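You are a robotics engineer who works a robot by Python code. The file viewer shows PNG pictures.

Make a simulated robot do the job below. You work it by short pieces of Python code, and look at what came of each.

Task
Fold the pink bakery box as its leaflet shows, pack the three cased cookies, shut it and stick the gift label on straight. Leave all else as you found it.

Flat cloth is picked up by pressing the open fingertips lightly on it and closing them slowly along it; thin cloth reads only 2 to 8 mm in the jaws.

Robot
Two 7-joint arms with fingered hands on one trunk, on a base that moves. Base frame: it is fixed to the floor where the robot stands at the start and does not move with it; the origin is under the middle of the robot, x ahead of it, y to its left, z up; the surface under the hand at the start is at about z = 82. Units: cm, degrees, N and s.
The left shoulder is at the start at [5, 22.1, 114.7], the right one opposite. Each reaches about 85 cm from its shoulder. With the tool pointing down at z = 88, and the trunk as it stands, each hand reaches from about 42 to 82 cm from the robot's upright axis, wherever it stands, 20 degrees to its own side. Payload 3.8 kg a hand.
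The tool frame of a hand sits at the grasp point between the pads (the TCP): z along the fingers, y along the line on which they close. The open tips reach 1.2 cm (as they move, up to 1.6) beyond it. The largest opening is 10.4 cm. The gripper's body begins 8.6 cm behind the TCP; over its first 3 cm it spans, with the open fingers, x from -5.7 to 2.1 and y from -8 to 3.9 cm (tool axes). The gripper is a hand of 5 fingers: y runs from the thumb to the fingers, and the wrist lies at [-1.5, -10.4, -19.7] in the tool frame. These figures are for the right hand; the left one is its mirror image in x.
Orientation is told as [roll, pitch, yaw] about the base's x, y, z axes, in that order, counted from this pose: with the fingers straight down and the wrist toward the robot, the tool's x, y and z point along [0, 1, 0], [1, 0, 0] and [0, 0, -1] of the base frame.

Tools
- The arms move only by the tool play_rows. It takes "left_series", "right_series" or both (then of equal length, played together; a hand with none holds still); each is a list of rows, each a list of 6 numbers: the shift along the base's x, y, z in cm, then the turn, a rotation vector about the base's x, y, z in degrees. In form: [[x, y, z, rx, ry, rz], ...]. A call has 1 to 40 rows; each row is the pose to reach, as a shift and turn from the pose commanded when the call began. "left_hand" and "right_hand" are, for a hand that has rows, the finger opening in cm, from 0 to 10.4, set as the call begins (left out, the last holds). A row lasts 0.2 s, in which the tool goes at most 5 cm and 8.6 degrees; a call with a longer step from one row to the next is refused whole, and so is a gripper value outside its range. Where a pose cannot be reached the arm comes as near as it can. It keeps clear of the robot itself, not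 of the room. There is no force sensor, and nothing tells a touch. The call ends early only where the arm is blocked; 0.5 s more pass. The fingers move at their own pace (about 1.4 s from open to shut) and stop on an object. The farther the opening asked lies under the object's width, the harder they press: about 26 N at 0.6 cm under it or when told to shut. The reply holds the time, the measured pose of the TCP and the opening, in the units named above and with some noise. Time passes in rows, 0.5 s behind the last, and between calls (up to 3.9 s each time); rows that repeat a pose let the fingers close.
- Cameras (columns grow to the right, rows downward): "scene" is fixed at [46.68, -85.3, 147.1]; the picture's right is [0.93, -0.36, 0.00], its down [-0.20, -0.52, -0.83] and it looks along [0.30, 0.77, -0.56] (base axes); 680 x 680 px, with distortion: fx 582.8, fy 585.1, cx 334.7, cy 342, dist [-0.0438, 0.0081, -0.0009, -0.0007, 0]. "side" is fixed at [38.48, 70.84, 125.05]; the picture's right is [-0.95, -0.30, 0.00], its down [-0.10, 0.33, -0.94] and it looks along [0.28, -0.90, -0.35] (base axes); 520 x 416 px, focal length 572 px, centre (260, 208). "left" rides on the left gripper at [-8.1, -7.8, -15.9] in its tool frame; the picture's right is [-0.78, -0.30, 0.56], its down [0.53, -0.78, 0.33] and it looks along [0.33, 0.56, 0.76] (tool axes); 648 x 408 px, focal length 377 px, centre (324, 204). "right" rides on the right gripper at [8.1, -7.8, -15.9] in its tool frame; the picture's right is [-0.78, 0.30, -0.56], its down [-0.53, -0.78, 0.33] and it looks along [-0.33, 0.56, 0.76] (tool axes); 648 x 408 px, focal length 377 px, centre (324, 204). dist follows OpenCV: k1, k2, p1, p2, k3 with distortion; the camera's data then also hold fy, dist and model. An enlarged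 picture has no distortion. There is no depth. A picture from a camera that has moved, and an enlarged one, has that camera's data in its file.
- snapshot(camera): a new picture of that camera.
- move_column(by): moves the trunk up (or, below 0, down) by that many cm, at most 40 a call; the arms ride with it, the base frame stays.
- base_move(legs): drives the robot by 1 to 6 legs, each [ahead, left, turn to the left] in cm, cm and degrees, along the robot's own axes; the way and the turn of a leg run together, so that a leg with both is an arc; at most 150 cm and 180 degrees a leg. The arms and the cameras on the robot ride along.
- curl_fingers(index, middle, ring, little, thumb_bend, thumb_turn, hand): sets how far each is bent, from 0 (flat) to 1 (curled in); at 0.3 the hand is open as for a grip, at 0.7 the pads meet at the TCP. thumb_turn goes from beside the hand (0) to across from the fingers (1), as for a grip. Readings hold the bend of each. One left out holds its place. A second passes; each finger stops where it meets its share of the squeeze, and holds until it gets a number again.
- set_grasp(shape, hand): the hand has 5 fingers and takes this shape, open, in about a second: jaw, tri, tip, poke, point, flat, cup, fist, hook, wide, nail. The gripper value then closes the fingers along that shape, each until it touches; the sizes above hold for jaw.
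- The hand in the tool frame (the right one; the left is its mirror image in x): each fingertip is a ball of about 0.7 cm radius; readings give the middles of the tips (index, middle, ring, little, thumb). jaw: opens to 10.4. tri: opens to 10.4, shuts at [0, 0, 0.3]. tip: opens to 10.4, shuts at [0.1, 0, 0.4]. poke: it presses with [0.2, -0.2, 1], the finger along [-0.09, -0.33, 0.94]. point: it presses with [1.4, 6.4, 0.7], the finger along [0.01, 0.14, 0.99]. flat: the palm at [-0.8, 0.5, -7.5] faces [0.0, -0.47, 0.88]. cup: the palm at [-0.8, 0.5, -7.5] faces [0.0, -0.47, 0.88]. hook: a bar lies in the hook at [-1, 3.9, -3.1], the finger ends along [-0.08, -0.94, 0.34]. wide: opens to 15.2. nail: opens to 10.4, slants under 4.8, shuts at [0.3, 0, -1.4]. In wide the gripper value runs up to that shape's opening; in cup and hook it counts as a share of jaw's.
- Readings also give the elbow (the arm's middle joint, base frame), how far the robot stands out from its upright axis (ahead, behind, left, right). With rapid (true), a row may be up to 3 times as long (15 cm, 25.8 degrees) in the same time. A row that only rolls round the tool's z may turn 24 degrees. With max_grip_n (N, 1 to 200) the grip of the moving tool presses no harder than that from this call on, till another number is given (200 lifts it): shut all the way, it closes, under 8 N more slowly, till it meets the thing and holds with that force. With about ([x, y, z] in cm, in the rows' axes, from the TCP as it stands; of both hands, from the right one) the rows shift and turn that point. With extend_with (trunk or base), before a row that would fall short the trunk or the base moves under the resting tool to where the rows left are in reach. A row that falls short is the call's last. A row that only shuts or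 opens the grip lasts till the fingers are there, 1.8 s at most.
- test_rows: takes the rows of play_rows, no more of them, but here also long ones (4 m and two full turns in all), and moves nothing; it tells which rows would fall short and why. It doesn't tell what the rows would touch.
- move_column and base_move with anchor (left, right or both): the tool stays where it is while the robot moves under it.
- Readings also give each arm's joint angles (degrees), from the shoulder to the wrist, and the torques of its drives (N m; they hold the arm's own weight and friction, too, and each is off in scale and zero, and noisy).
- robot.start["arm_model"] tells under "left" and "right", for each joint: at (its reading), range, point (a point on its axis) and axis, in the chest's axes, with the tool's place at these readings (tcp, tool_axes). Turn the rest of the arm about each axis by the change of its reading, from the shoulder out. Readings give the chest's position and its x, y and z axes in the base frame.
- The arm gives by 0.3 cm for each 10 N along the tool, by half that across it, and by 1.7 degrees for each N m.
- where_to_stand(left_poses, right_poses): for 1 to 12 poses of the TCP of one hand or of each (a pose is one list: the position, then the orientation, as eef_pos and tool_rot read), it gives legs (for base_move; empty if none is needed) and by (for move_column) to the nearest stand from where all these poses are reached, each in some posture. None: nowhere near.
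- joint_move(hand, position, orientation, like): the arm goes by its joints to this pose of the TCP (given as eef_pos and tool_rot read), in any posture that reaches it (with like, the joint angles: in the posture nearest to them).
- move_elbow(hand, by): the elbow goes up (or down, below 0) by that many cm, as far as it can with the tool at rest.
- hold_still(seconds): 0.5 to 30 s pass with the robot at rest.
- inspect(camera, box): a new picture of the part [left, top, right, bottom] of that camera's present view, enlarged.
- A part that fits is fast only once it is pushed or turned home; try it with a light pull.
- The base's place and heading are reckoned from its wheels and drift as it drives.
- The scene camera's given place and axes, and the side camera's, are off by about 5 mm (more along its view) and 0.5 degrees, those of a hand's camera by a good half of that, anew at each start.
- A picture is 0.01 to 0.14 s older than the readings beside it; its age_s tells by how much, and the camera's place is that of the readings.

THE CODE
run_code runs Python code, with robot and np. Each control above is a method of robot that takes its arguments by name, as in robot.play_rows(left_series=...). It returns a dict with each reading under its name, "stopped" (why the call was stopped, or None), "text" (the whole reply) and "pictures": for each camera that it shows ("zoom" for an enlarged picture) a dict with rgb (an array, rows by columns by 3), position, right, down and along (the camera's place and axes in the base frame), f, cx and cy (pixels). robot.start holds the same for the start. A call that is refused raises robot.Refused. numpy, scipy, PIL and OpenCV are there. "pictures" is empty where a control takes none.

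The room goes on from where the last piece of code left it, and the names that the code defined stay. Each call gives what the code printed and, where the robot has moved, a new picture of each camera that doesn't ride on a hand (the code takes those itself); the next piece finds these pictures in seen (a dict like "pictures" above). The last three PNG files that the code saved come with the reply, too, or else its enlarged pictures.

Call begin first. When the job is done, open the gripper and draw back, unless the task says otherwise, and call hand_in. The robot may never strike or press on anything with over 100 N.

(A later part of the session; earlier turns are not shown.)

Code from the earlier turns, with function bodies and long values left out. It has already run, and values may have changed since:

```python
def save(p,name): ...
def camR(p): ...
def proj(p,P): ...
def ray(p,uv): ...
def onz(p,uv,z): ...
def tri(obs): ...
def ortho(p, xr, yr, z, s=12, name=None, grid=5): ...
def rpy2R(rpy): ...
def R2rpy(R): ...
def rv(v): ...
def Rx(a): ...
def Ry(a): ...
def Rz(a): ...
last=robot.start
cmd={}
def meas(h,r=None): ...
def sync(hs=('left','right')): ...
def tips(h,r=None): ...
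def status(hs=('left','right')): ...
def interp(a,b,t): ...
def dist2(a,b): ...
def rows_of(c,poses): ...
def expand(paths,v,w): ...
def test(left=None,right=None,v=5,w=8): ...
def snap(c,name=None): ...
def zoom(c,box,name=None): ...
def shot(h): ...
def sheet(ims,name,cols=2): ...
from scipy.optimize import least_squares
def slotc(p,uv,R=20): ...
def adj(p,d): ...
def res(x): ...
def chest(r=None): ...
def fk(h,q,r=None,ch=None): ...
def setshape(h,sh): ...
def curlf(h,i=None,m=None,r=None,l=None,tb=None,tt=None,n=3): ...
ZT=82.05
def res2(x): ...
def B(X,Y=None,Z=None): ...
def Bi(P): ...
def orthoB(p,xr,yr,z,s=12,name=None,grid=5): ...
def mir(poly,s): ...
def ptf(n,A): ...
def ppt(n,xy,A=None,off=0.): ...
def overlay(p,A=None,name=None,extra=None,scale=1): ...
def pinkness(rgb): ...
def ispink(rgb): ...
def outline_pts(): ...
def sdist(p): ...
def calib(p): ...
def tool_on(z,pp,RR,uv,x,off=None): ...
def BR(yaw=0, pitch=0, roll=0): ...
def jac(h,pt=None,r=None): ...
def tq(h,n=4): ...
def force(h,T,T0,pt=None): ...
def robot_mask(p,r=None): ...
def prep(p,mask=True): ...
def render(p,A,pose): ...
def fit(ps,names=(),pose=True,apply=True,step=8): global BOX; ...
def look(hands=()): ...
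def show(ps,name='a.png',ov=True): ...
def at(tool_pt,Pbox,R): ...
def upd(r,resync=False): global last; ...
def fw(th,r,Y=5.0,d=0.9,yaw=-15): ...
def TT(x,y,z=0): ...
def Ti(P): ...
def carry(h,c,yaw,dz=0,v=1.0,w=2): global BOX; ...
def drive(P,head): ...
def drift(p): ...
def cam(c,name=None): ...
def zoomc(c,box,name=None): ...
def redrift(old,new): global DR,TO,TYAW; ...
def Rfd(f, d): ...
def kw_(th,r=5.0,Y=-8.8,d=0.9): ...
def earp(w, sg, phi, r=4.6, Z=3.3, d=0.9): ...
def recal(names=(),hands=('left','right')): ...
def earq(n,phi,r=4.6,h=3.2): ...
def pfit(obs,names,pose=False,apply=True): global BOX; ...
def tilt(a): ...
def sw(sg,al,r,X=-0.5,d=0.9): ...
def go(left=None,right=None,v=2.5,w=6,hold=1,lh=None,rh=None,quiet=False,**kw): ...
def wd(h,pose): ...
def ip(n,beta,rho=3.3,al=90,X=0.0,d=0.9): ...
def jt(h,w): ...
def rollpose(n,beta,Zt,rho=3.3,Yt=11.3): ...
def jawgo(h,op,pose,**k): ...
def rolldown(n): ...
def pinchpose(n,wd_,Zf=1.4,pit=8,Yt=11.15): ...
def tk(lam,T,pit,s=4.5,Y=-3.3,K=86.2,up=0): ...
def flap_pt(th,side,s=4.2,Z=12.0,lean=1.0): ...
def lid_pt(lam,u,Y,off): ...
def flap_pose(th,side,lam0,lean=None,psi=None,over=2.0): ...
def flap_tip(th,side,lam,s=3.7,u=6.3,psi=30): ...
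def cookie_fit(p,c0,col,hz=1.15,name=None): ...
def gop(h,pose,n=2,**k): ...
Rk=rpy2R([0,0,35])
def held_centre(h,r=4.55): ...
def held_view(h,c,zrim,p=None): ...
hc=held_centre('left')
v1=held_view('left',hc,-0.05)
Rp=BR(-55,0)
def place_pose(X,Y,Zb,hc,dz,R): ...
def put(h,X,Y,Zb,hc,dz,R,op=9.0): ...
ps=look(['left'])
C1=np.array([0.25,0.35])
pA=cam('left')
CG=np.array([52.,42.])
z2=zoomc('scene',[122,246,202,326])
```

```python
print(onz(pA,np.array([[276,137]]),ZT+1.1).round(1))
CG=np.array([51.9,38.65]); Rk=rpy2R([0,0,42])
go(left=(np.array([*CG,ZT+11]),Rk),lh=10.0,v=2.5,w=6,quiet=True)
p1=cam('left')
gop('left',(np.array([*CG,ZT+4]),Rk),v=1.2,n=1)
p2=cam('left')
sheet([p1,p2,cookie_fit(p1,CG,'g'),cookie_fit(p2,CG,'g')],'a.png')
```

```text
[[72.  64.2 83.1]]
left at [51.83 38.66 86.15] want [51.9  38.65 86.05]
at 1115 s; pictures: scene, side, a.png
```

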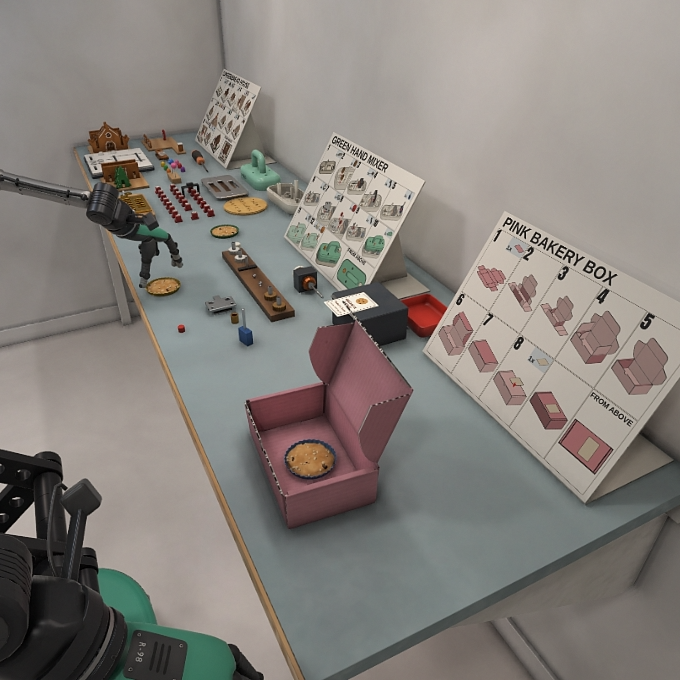

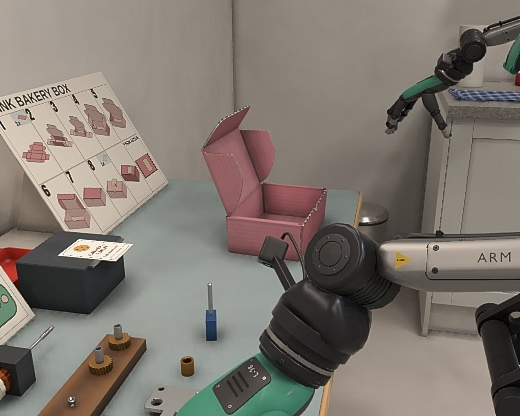

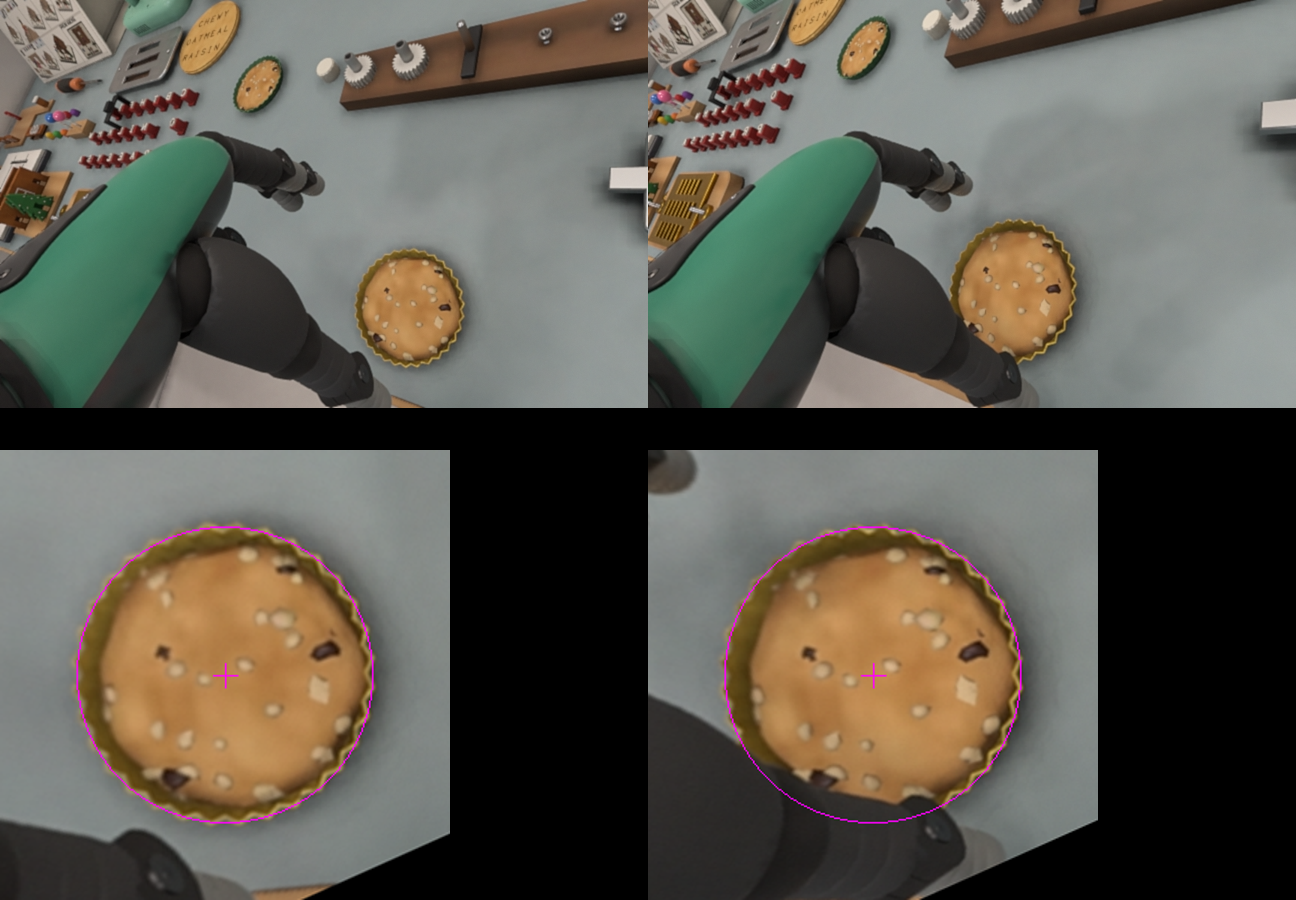

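```python
def pick(h,C,R,Z=1.2):
    e=cmd[h][0]-meas(h)[0]; e[2]=0.05
    go(**{h:(np.array([*C,ZT+2.0])+e,R)},v=0.7,hold=1,quiet=True)
    go(**{h:(np.array([*C,ZT+Z])+e,R)},v=0.3,hold=2,quiet=True)
    go(**{h:cmd[h],h[0]+'h':0},max_grip_n=5,hold=10,quiet=True)
    dz=meas(h)[0][2]-ZT
    print('dz',round(dz,2),'w',last[h+'_width'],(np.array(tips(h))-[0,0,ZT]).round(2)[[0,1,4]])
    p=cmd[h]
    go(**{h:(p[0]+[0,0,3.5],p[1])},v=0.6,hold=1,quiet=True)
    print('w',last[h+'_width'])
    return dz
dz=pick('left',CG,Rk)
hc=held_centre('left'); print(hc)
v1=held_view('left',hc,dz-1.15)
assert 7.3<last['left_width']<8.2
go(left=[(np.array([53,37,ZT+14]),Rk),(np.array([57,10,ZT+15]),rpy2R([0,0,0])),(B(-6,14,14),BR(-40,0))],v=2.2,w=5,quiet=True)
Rp=BR(-55,0)
go(left=[place_pose(-2.5,3,10.5,hc,dz,Rp),place_pose(*C1,8.5,hc,dz,Rp)],v=1.5,w=4,quiet=True)
gop('left',place_pose(*C1,3.2,hc,dz,Rp),v=1.0,n=1)
print(last['left_width'])
ps=look(['left']); z=zoomc('scene',[265,410,365,510]); sheet([z,overlay(ps[1]),overlay(ps[2]),v1],'a.png')
```

```text
dz 1.2 w 7.51 [[54.73 40.27  0.79]
 [53.68 41.56  0.82]
 [47.68 34.85  0.97]]
w 7.51
[ 0.303 -1.026]
left at [ 65.95 -26.55  86.42] want [ 65.86 -26.36  86.45]
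7.5
at 1134 s; pictures: scene, side, a.png
```

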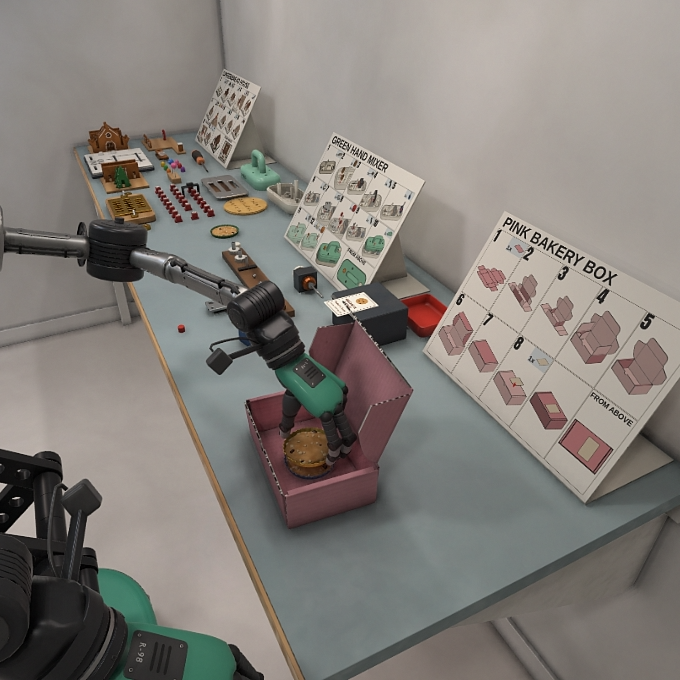

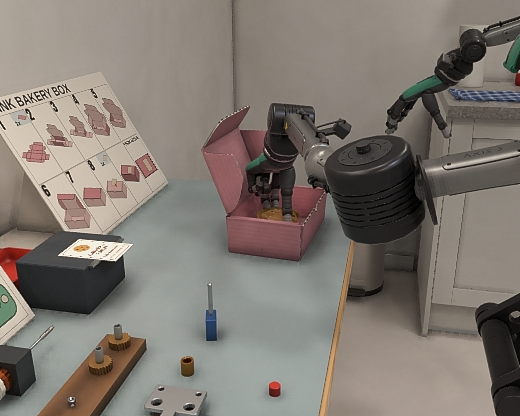

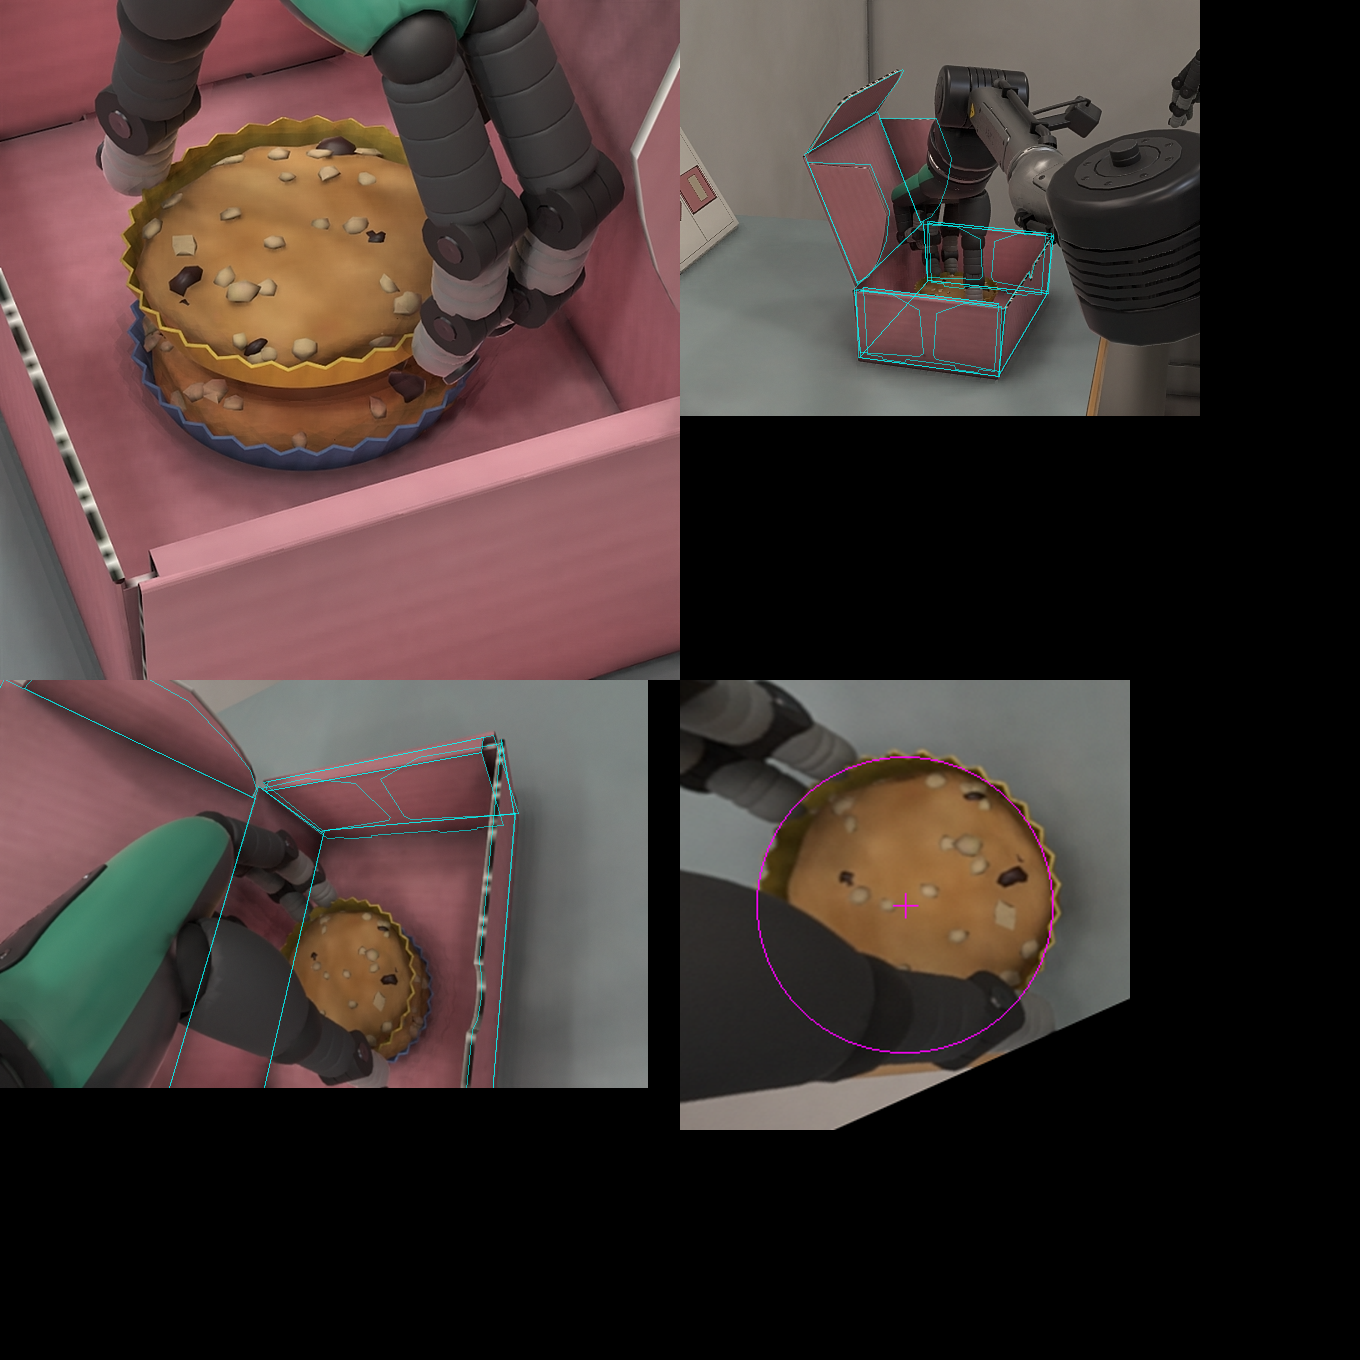

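```python
def put(h,X,Y,Zb,hc,dz,R,op=9.6):
    tgt=place_pose(X,Y,Zb,hc,dz,R)
    e=cmd[h][0]-meas(h)[0]; e[2]=np.clip(e[2],-0.1,0.15)
    go(**{h:(tgt[0]+e+[0,0,0.6],R)},v=0.6,hold=1,quiet=True)
    e=cmd[h][0]-meas(h)[0]; e[2]=np.clip(e[2],-0.1,0.2)
    go(**{h:(tgt[0]+e,R)},v=0.2,hold=2,quiet=True)
    print('put err',(meas(h)[0]-tgt[0]).round(2),last[h+'_width'])
    z=zoomc('scene',[265,410,365,510])
    go(**{h:cmd[h],h[0]+'h':op},hold=5,quiet=True)
    print(last[h+'_width'],Bi(np.array(tips(h))).round(2)[[0,1,4]])
    p=cmd[h]; q=p[0]+R@np.array([0,hc[1],0])
    go(**{h:[(q,R),(q+[0,0,3],R),(B(-0.5,0.5,9.5),R),(B(-3,3,13),R)]},v=0.8,quiet=True)
    return z
hc=np.array([0.18,-1.0])
z0=put('left',*C1,1.45,hc,dz,Rp)
ps=look(['left']); fit(ps,[]); z=zoomc('scene',[265,410,365,510])
sheet([z0,z,overlay(ps[2]),cookie_fit(ps[2],B(*C1,0)[:2],'b',hz=2.55)],'a.png')
```

```text
put err [-0.03 -0.01  0.07] 7.51
9.63 [[ 3.05 -5.62  2.25]
 [ 4.39 -4.65  2.17]
 [-2.6   4.04  2.3 ]]
pose [ 65.27 -25.7    0.37] {}
at 1142 s; pictures: scene, side, a.png
```

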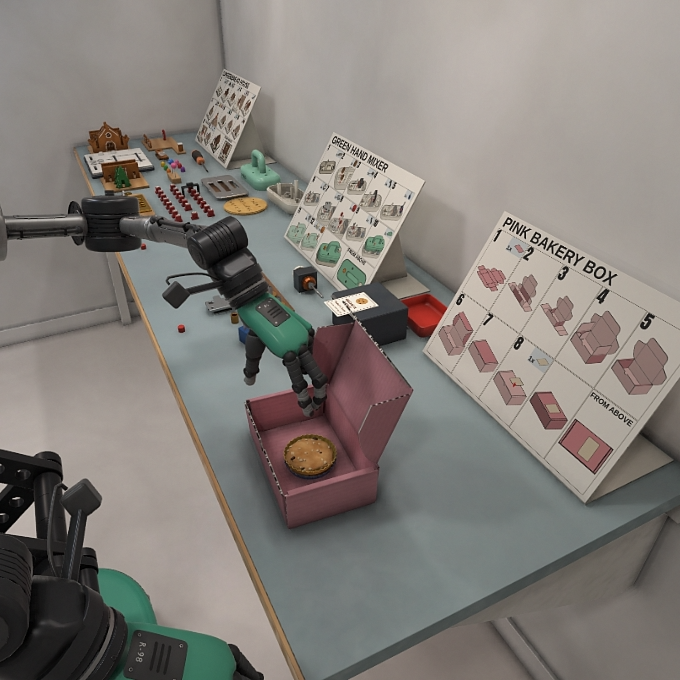

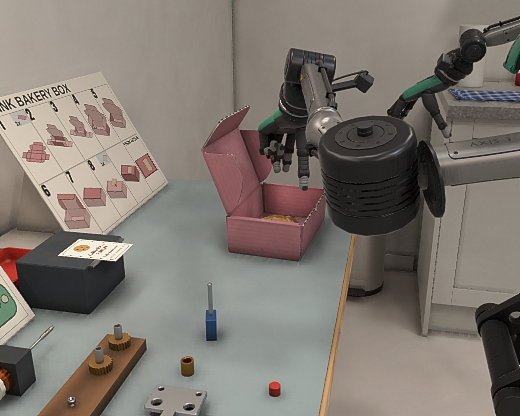

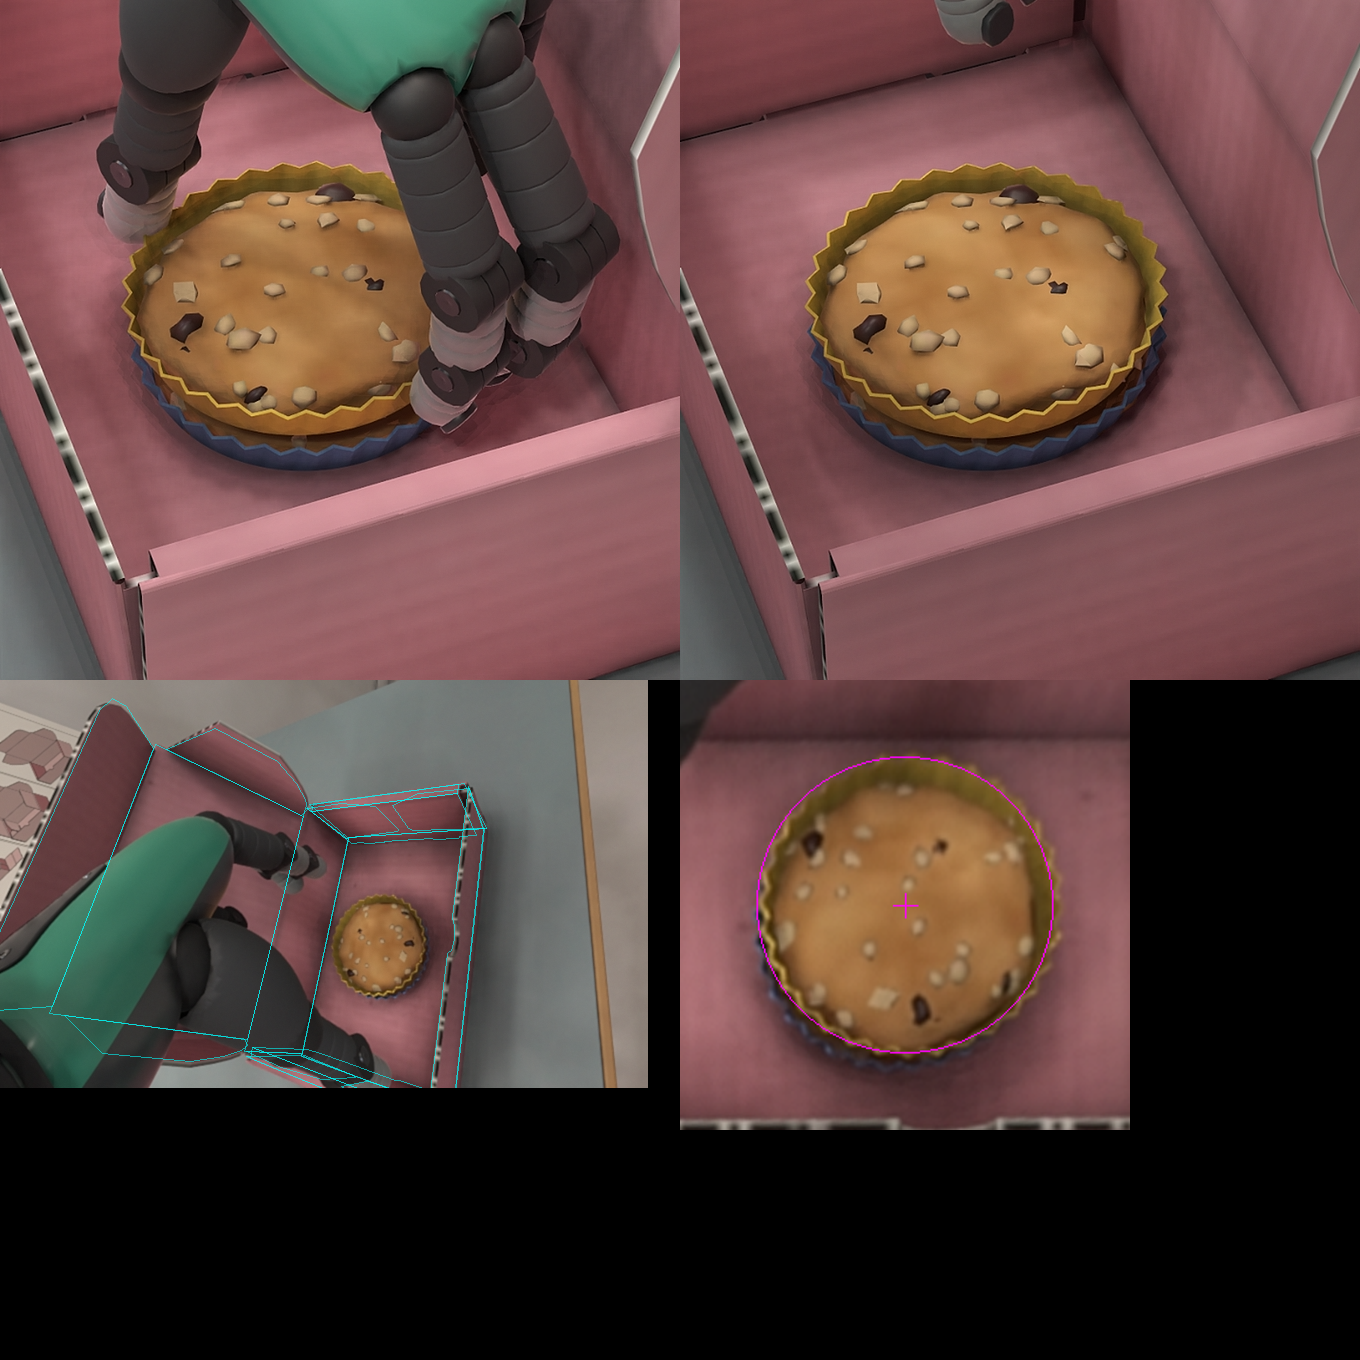

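```python
go(left=[(B(-7,16,17),BR(-35,0)),(np.array([58,14,102.]),rpy2R([0,0,0]))],lh=10,v=3,w=7,hold=1)
drive((9.5,24),5.0)
go(left=(np.array([68,69,99.]),rpy2R([0,0,15])),v=3,w=7,hold=3)
pA=cam('left')
CN=np.array([72.,64.2])
sheet([pA,ortho(pA,(58,88),(48,80),ZT+1.15,s=18),cookie_fit(pA,CN,'g')],'a.png')
```

```text
left pos [ 58.05  13.93 101.96] rpy [-0.3 -0.1 -0.3] err [ 0.05 -0.07 -0.04] [-0.3 -0.1 -0.3] w 9.48 q [ 86.  74. -60. 127.  70. -81.  48.]
[10.02, 22.1, 4.9]
left pos [67.75 68.92 99.17] rpy [ 0.  -0.2 14.8] err [-0.25 -0.08  0.17] [ 0.1 -0.2 -0.2] w 9.48 q [ 85.  67. -63.  85.  67. -70.  27.]
at 1151 s; pictures: scene, side, a.png
```

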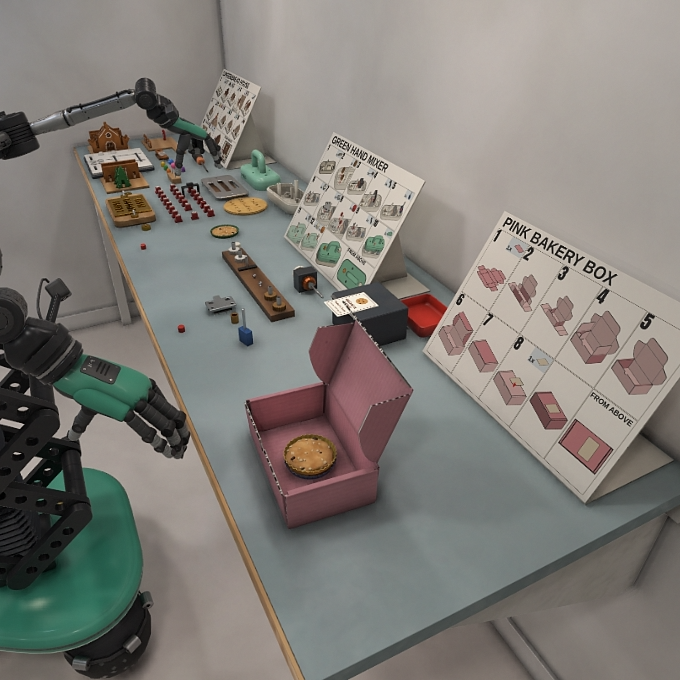

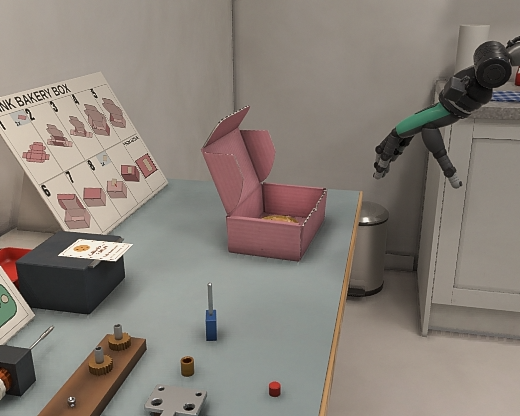

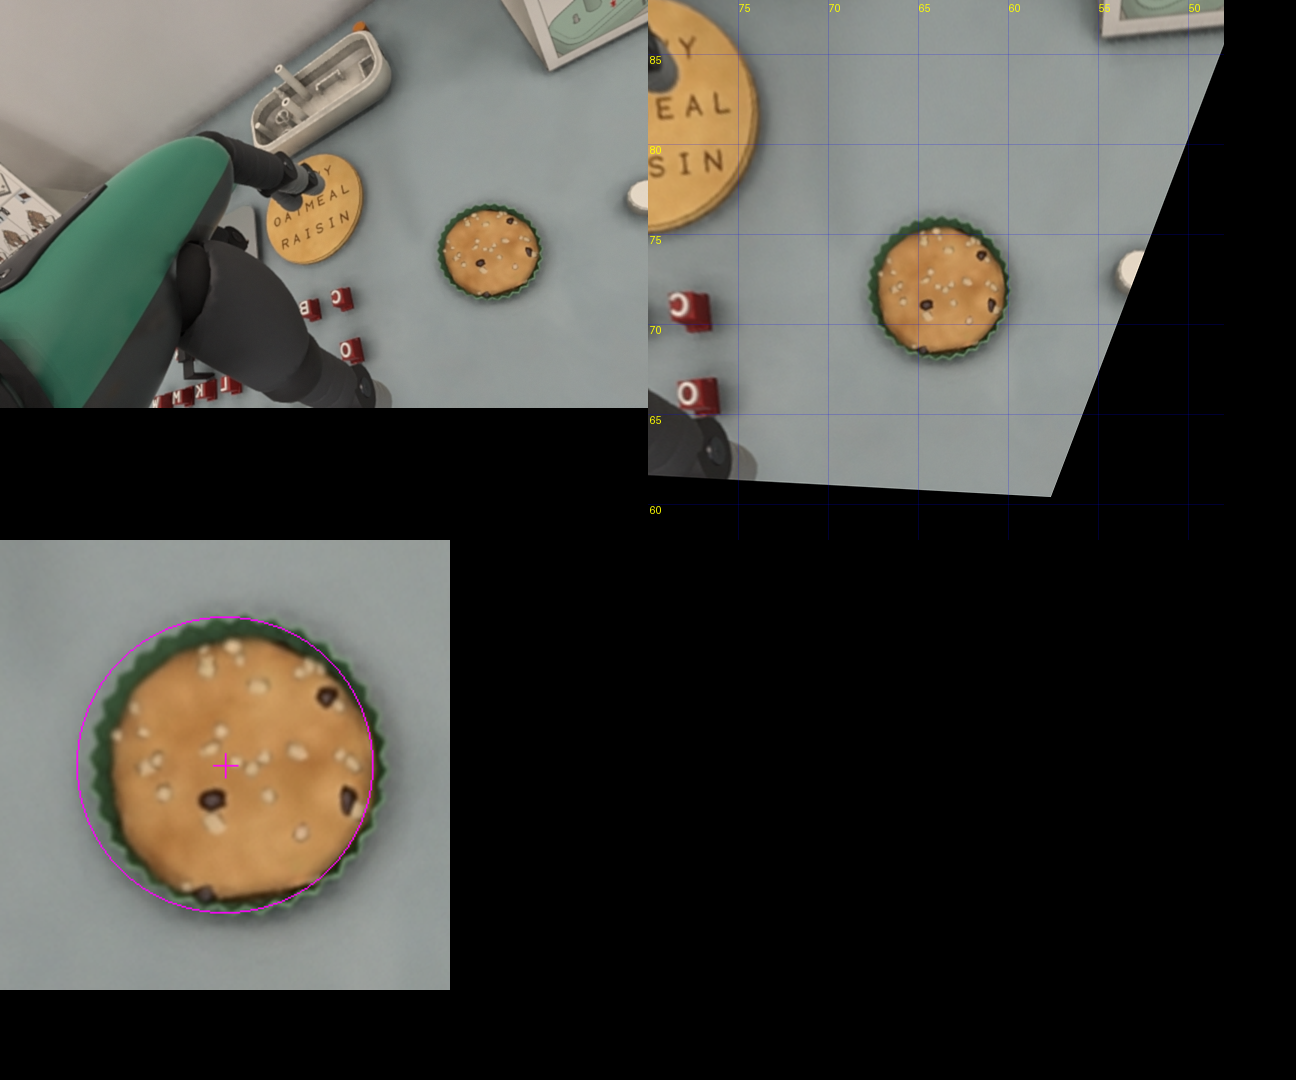

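```python
CN=np.array([72.0,63.85]); Rk=rpy2R([0,0,15])
go(left=(np.array([*CN,ZT+10]),Rk),lh=10.0,v=2.5,w=6,quiet=True)
p1=cam('left')
gop('left',(np.array([*CN,ZT+4]),Rk),v=1.2,n=1)
p2=cam('left')
sheet([p1,p2,cookie_fit(p1,CN,'g'),cookie_fit(p2,CN,'g')],'a.png')
```

```text
left at [71.97 63.87 86.05] want [72.   63.85 86.05]
at 1154 s; pictures: scene, side, a.png
```

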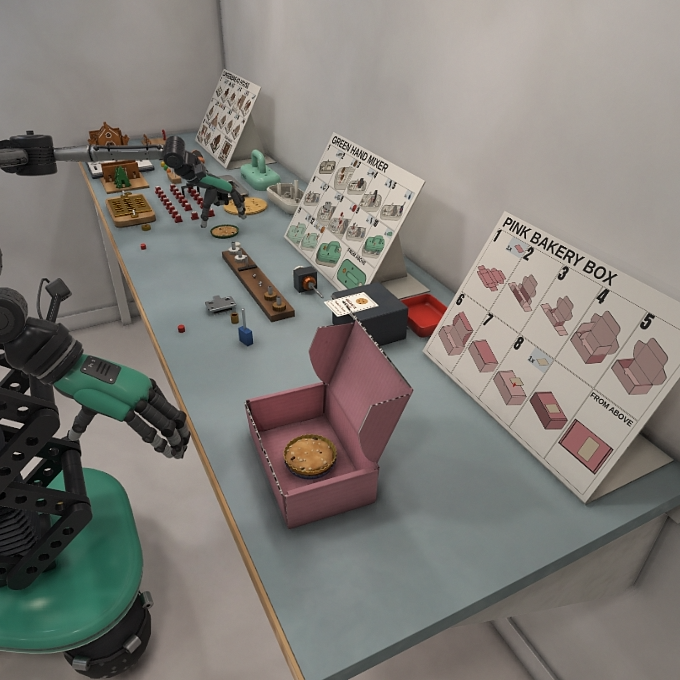

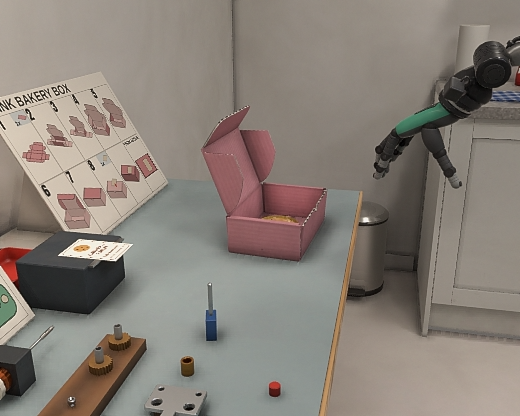

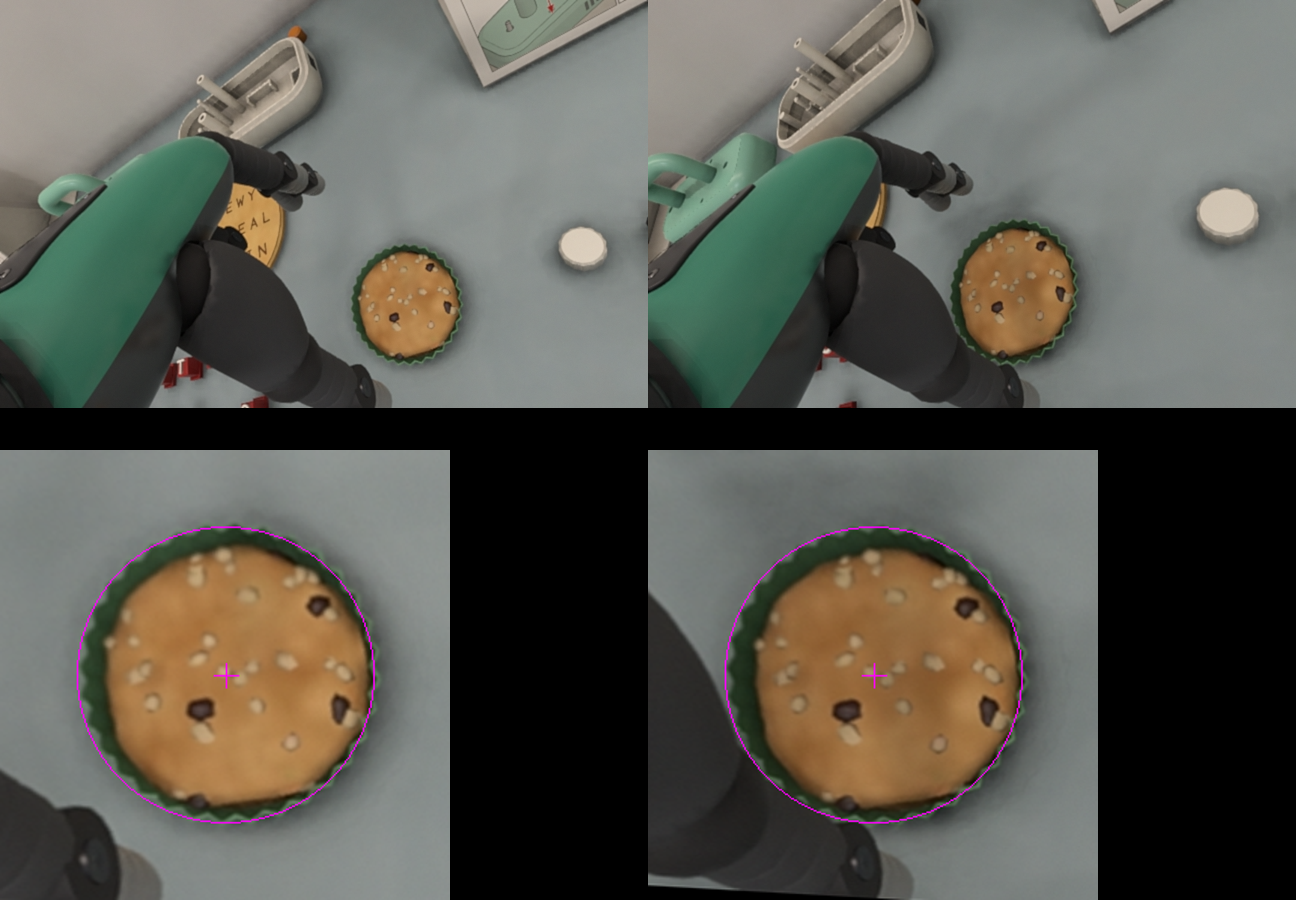

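```python
CN=np.array([71.97,63.78])
dz=pick('left',CN,Rk)
hc=held_centre('left'); print(hc)
assert 7.3<last['left_width']<8.2
go(left=[(np.array([70,62,ZT+13]),Rk),(np.array([56,45,ZT+15]),rpy2R([0,0,-10]))],v=2,w=5)
p=cam('left'); v1=held_view('left',hc,dz-1.2,p)
print(held_centre('left'))
sheet([p,v1],'a.png')
```

```text
dz 1.16 w 7.32 [[76.78 64.04  0.75]
 [76.41 65.79  0.78]
 [67.87 62.56  0.92]]
w 7.37
[0.221 0.11 ]
left pos [55.93 44.69 96.95] rpy [ -0.1   0.  -10. ] err [-0.07 -0.31 -0.1 ] [-0.1  0.  -0. ] w 7.31 q [ 82.  70. -64. 128.  66. -73.  44.]
[0.21  0.104]
at 1165 s; pictures: scene, side, a.png
```

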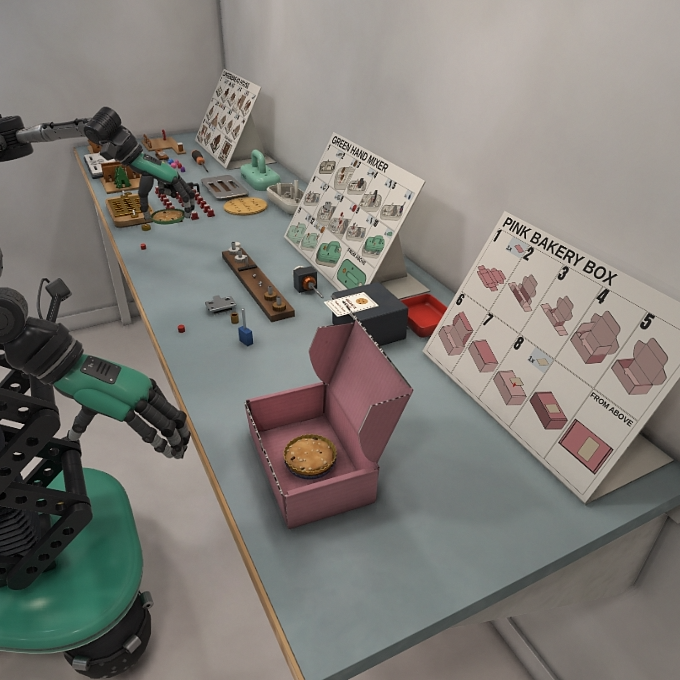

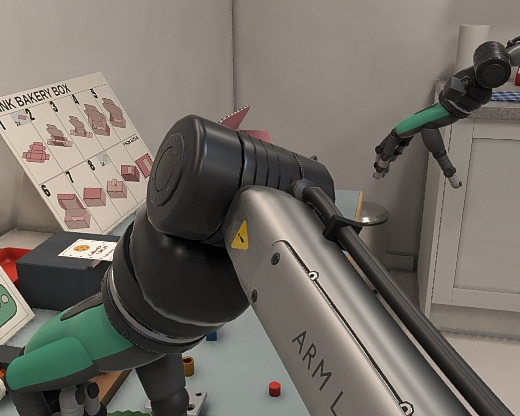

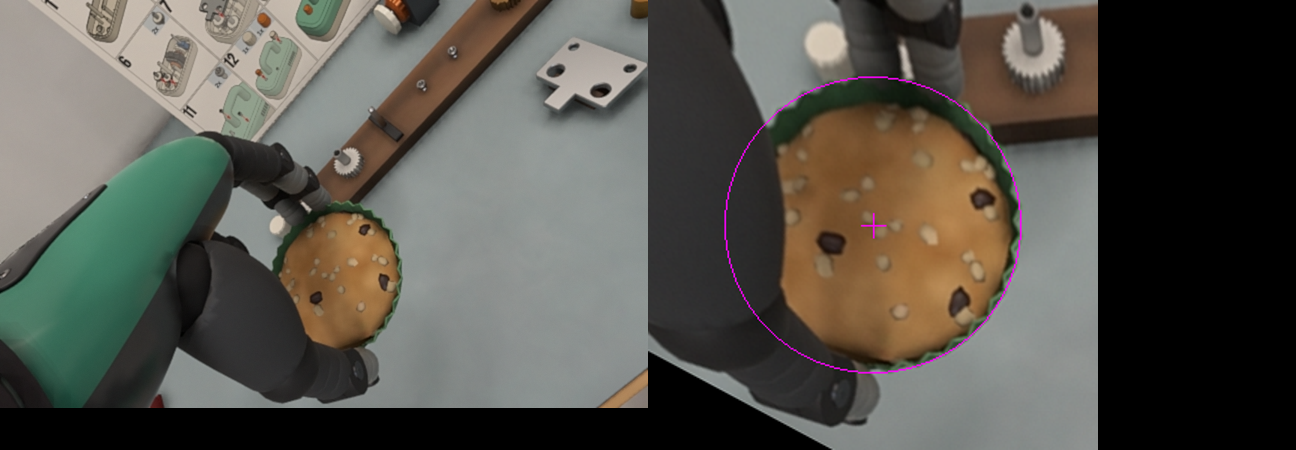

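```python
drive((13.5,-24),3.0)
print(last['left_width'],held_centre('left'))
go(left=(B(-6,12,14),BR(-45,0)),right=[(np.array([54,-62,100.]),rpy2R([0,0,10])),(B(-6,-17,18),BR(35,0))],v=2.2,w=5)
ps=recal()
ps=look(['left','right']); show(ps,'a.png')
cookie_fit(ps[3],B(*C1,0)[:2],'b',hz=2.65).save('b.png')
```

```text
[13.99, -23.9, 3.0]
7.17 [0.215 0.107]
left pos [ 59.29 -13.47  95.98] rpy [  0.1   0.  -44.4] err [ 0.1   0.27 -0.07] [ 0.1 -0.1  0.2] w 7.17 q [ 81.  55. -66. 123.  74. -68.  19.]
right pos [ 59.38 -42.8  100.01] rpy [ 0.1  0.3 35.1] err [ 0.01 -0.06 -0.04] [-0.1  0.3 -0.3] w 12.21 q [ 65.  76. -41. 129.  83. -72.  17.]
pose [ 65.43 -25.58   0.83] {}
drift [0.167 0.128 0.   ] 0.4584970550556342
at 1173 s; pictures: scene, side, a.png, b.png
```

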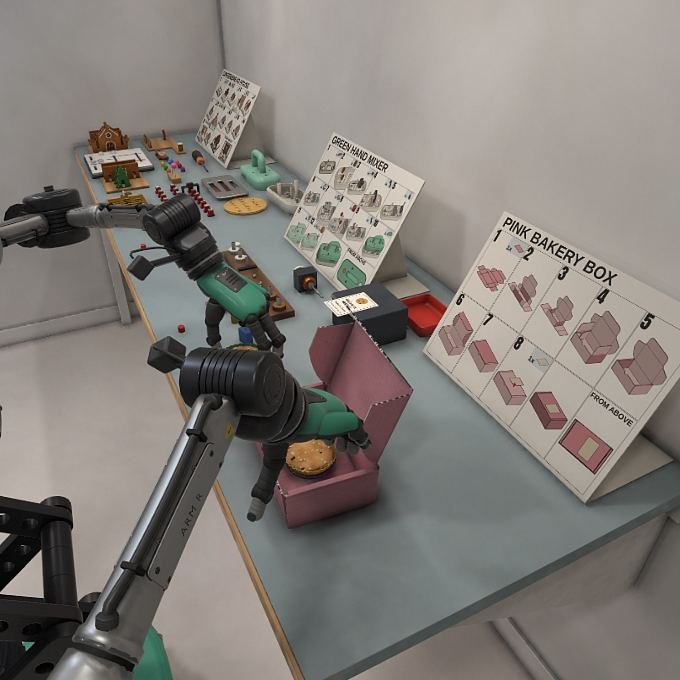

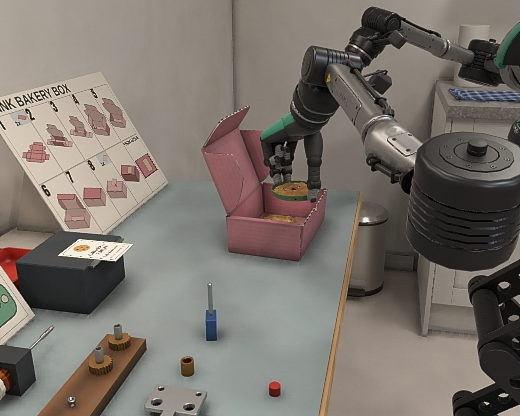

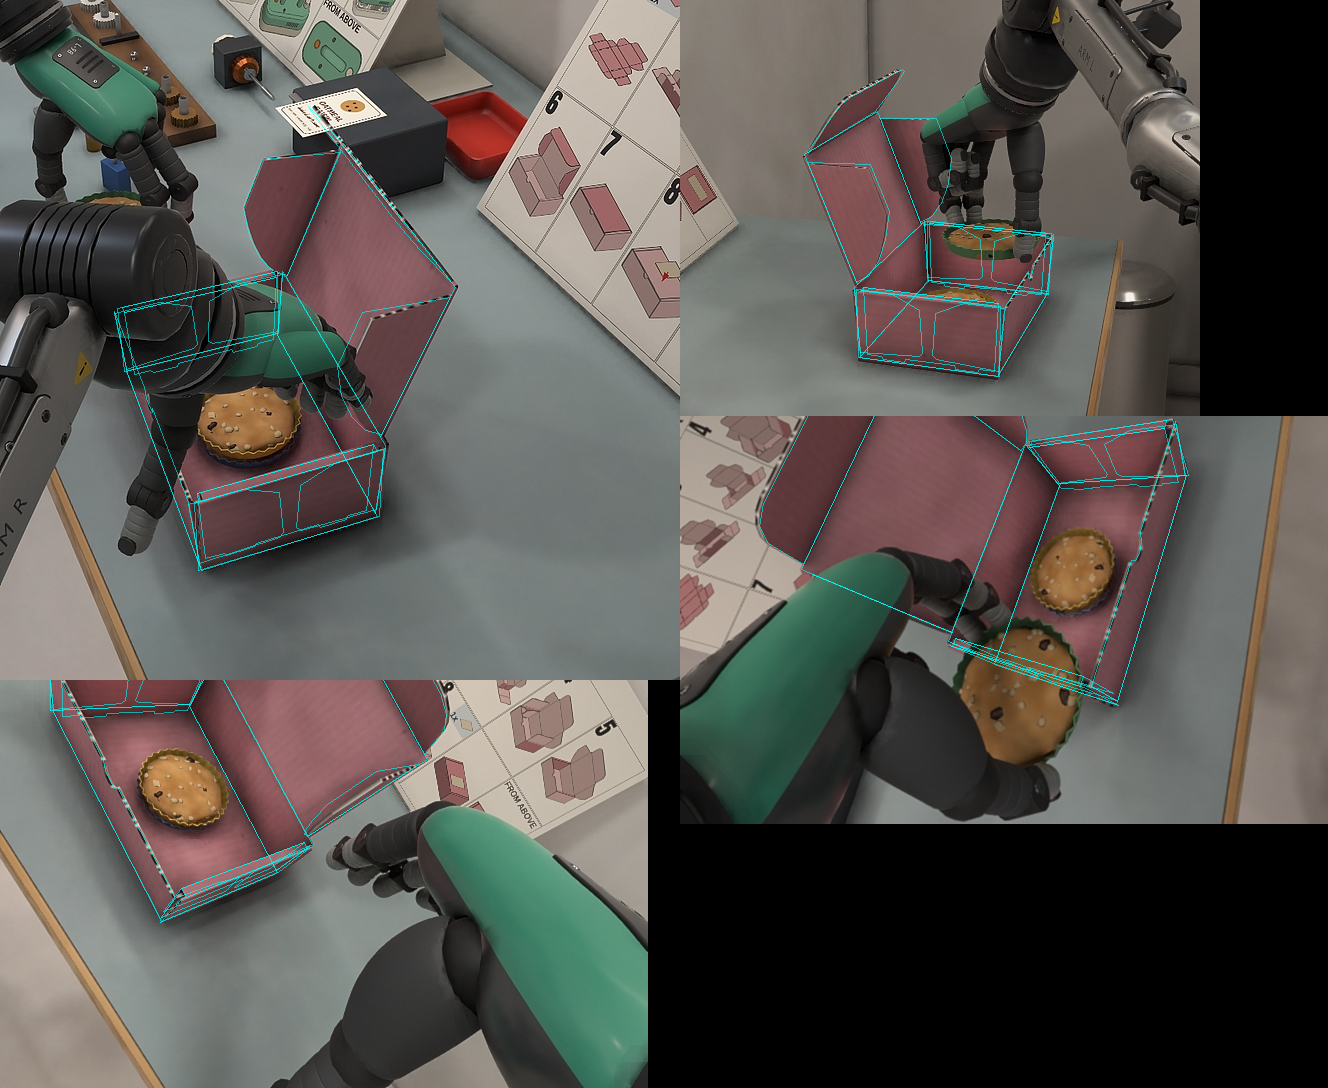

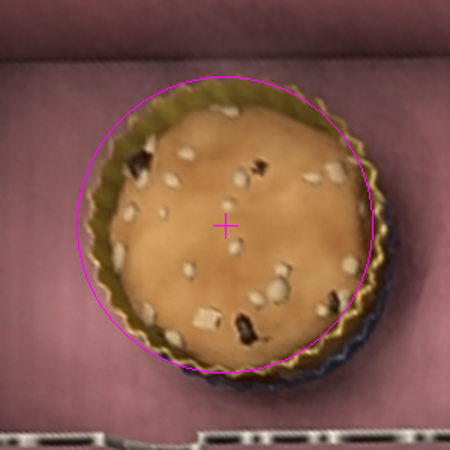

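```python
Rp=BR(-55,0); hc=held_centre('left')
go(left=[place_pose(-2.5,3,10.5,hc,dz,Rp),place_pose(*C1,8.5,hc,dz,Rp)],right=[(np.array([54,-62,100.]),rpy2R([0,0,10])),(np.array([46,-72,96.]),rpy2R([0,0,-15]))],v=2,w=5,quiet=True)
gop('left',place_pose(*C1,4.2,hc,dz,Rp),v=1.0,n=1)
print(last['left_width'],last['left_fingertips'])
p=cam('left'); z=zoomc('scene',[265,400,365,500]); z2=zoomc('side',[240,170,330,242]); sheet([z,z2,p,held_view('left',hc,dz-1.2,p)],'a.png')
```

```text
left at [ 65.28 -25.28  87.36] want [ 65.44 -25.26  87.41]
7.24 [[-0.84, 4.52, 0.43], [0.86, 4.55, 0.47], [2.54, -0.47, -6.39], [3.7, -0.72, -6.96], [-0.02, -4.34, 0.26]]
at 1179 s; pictures: scene, side, a.png
```

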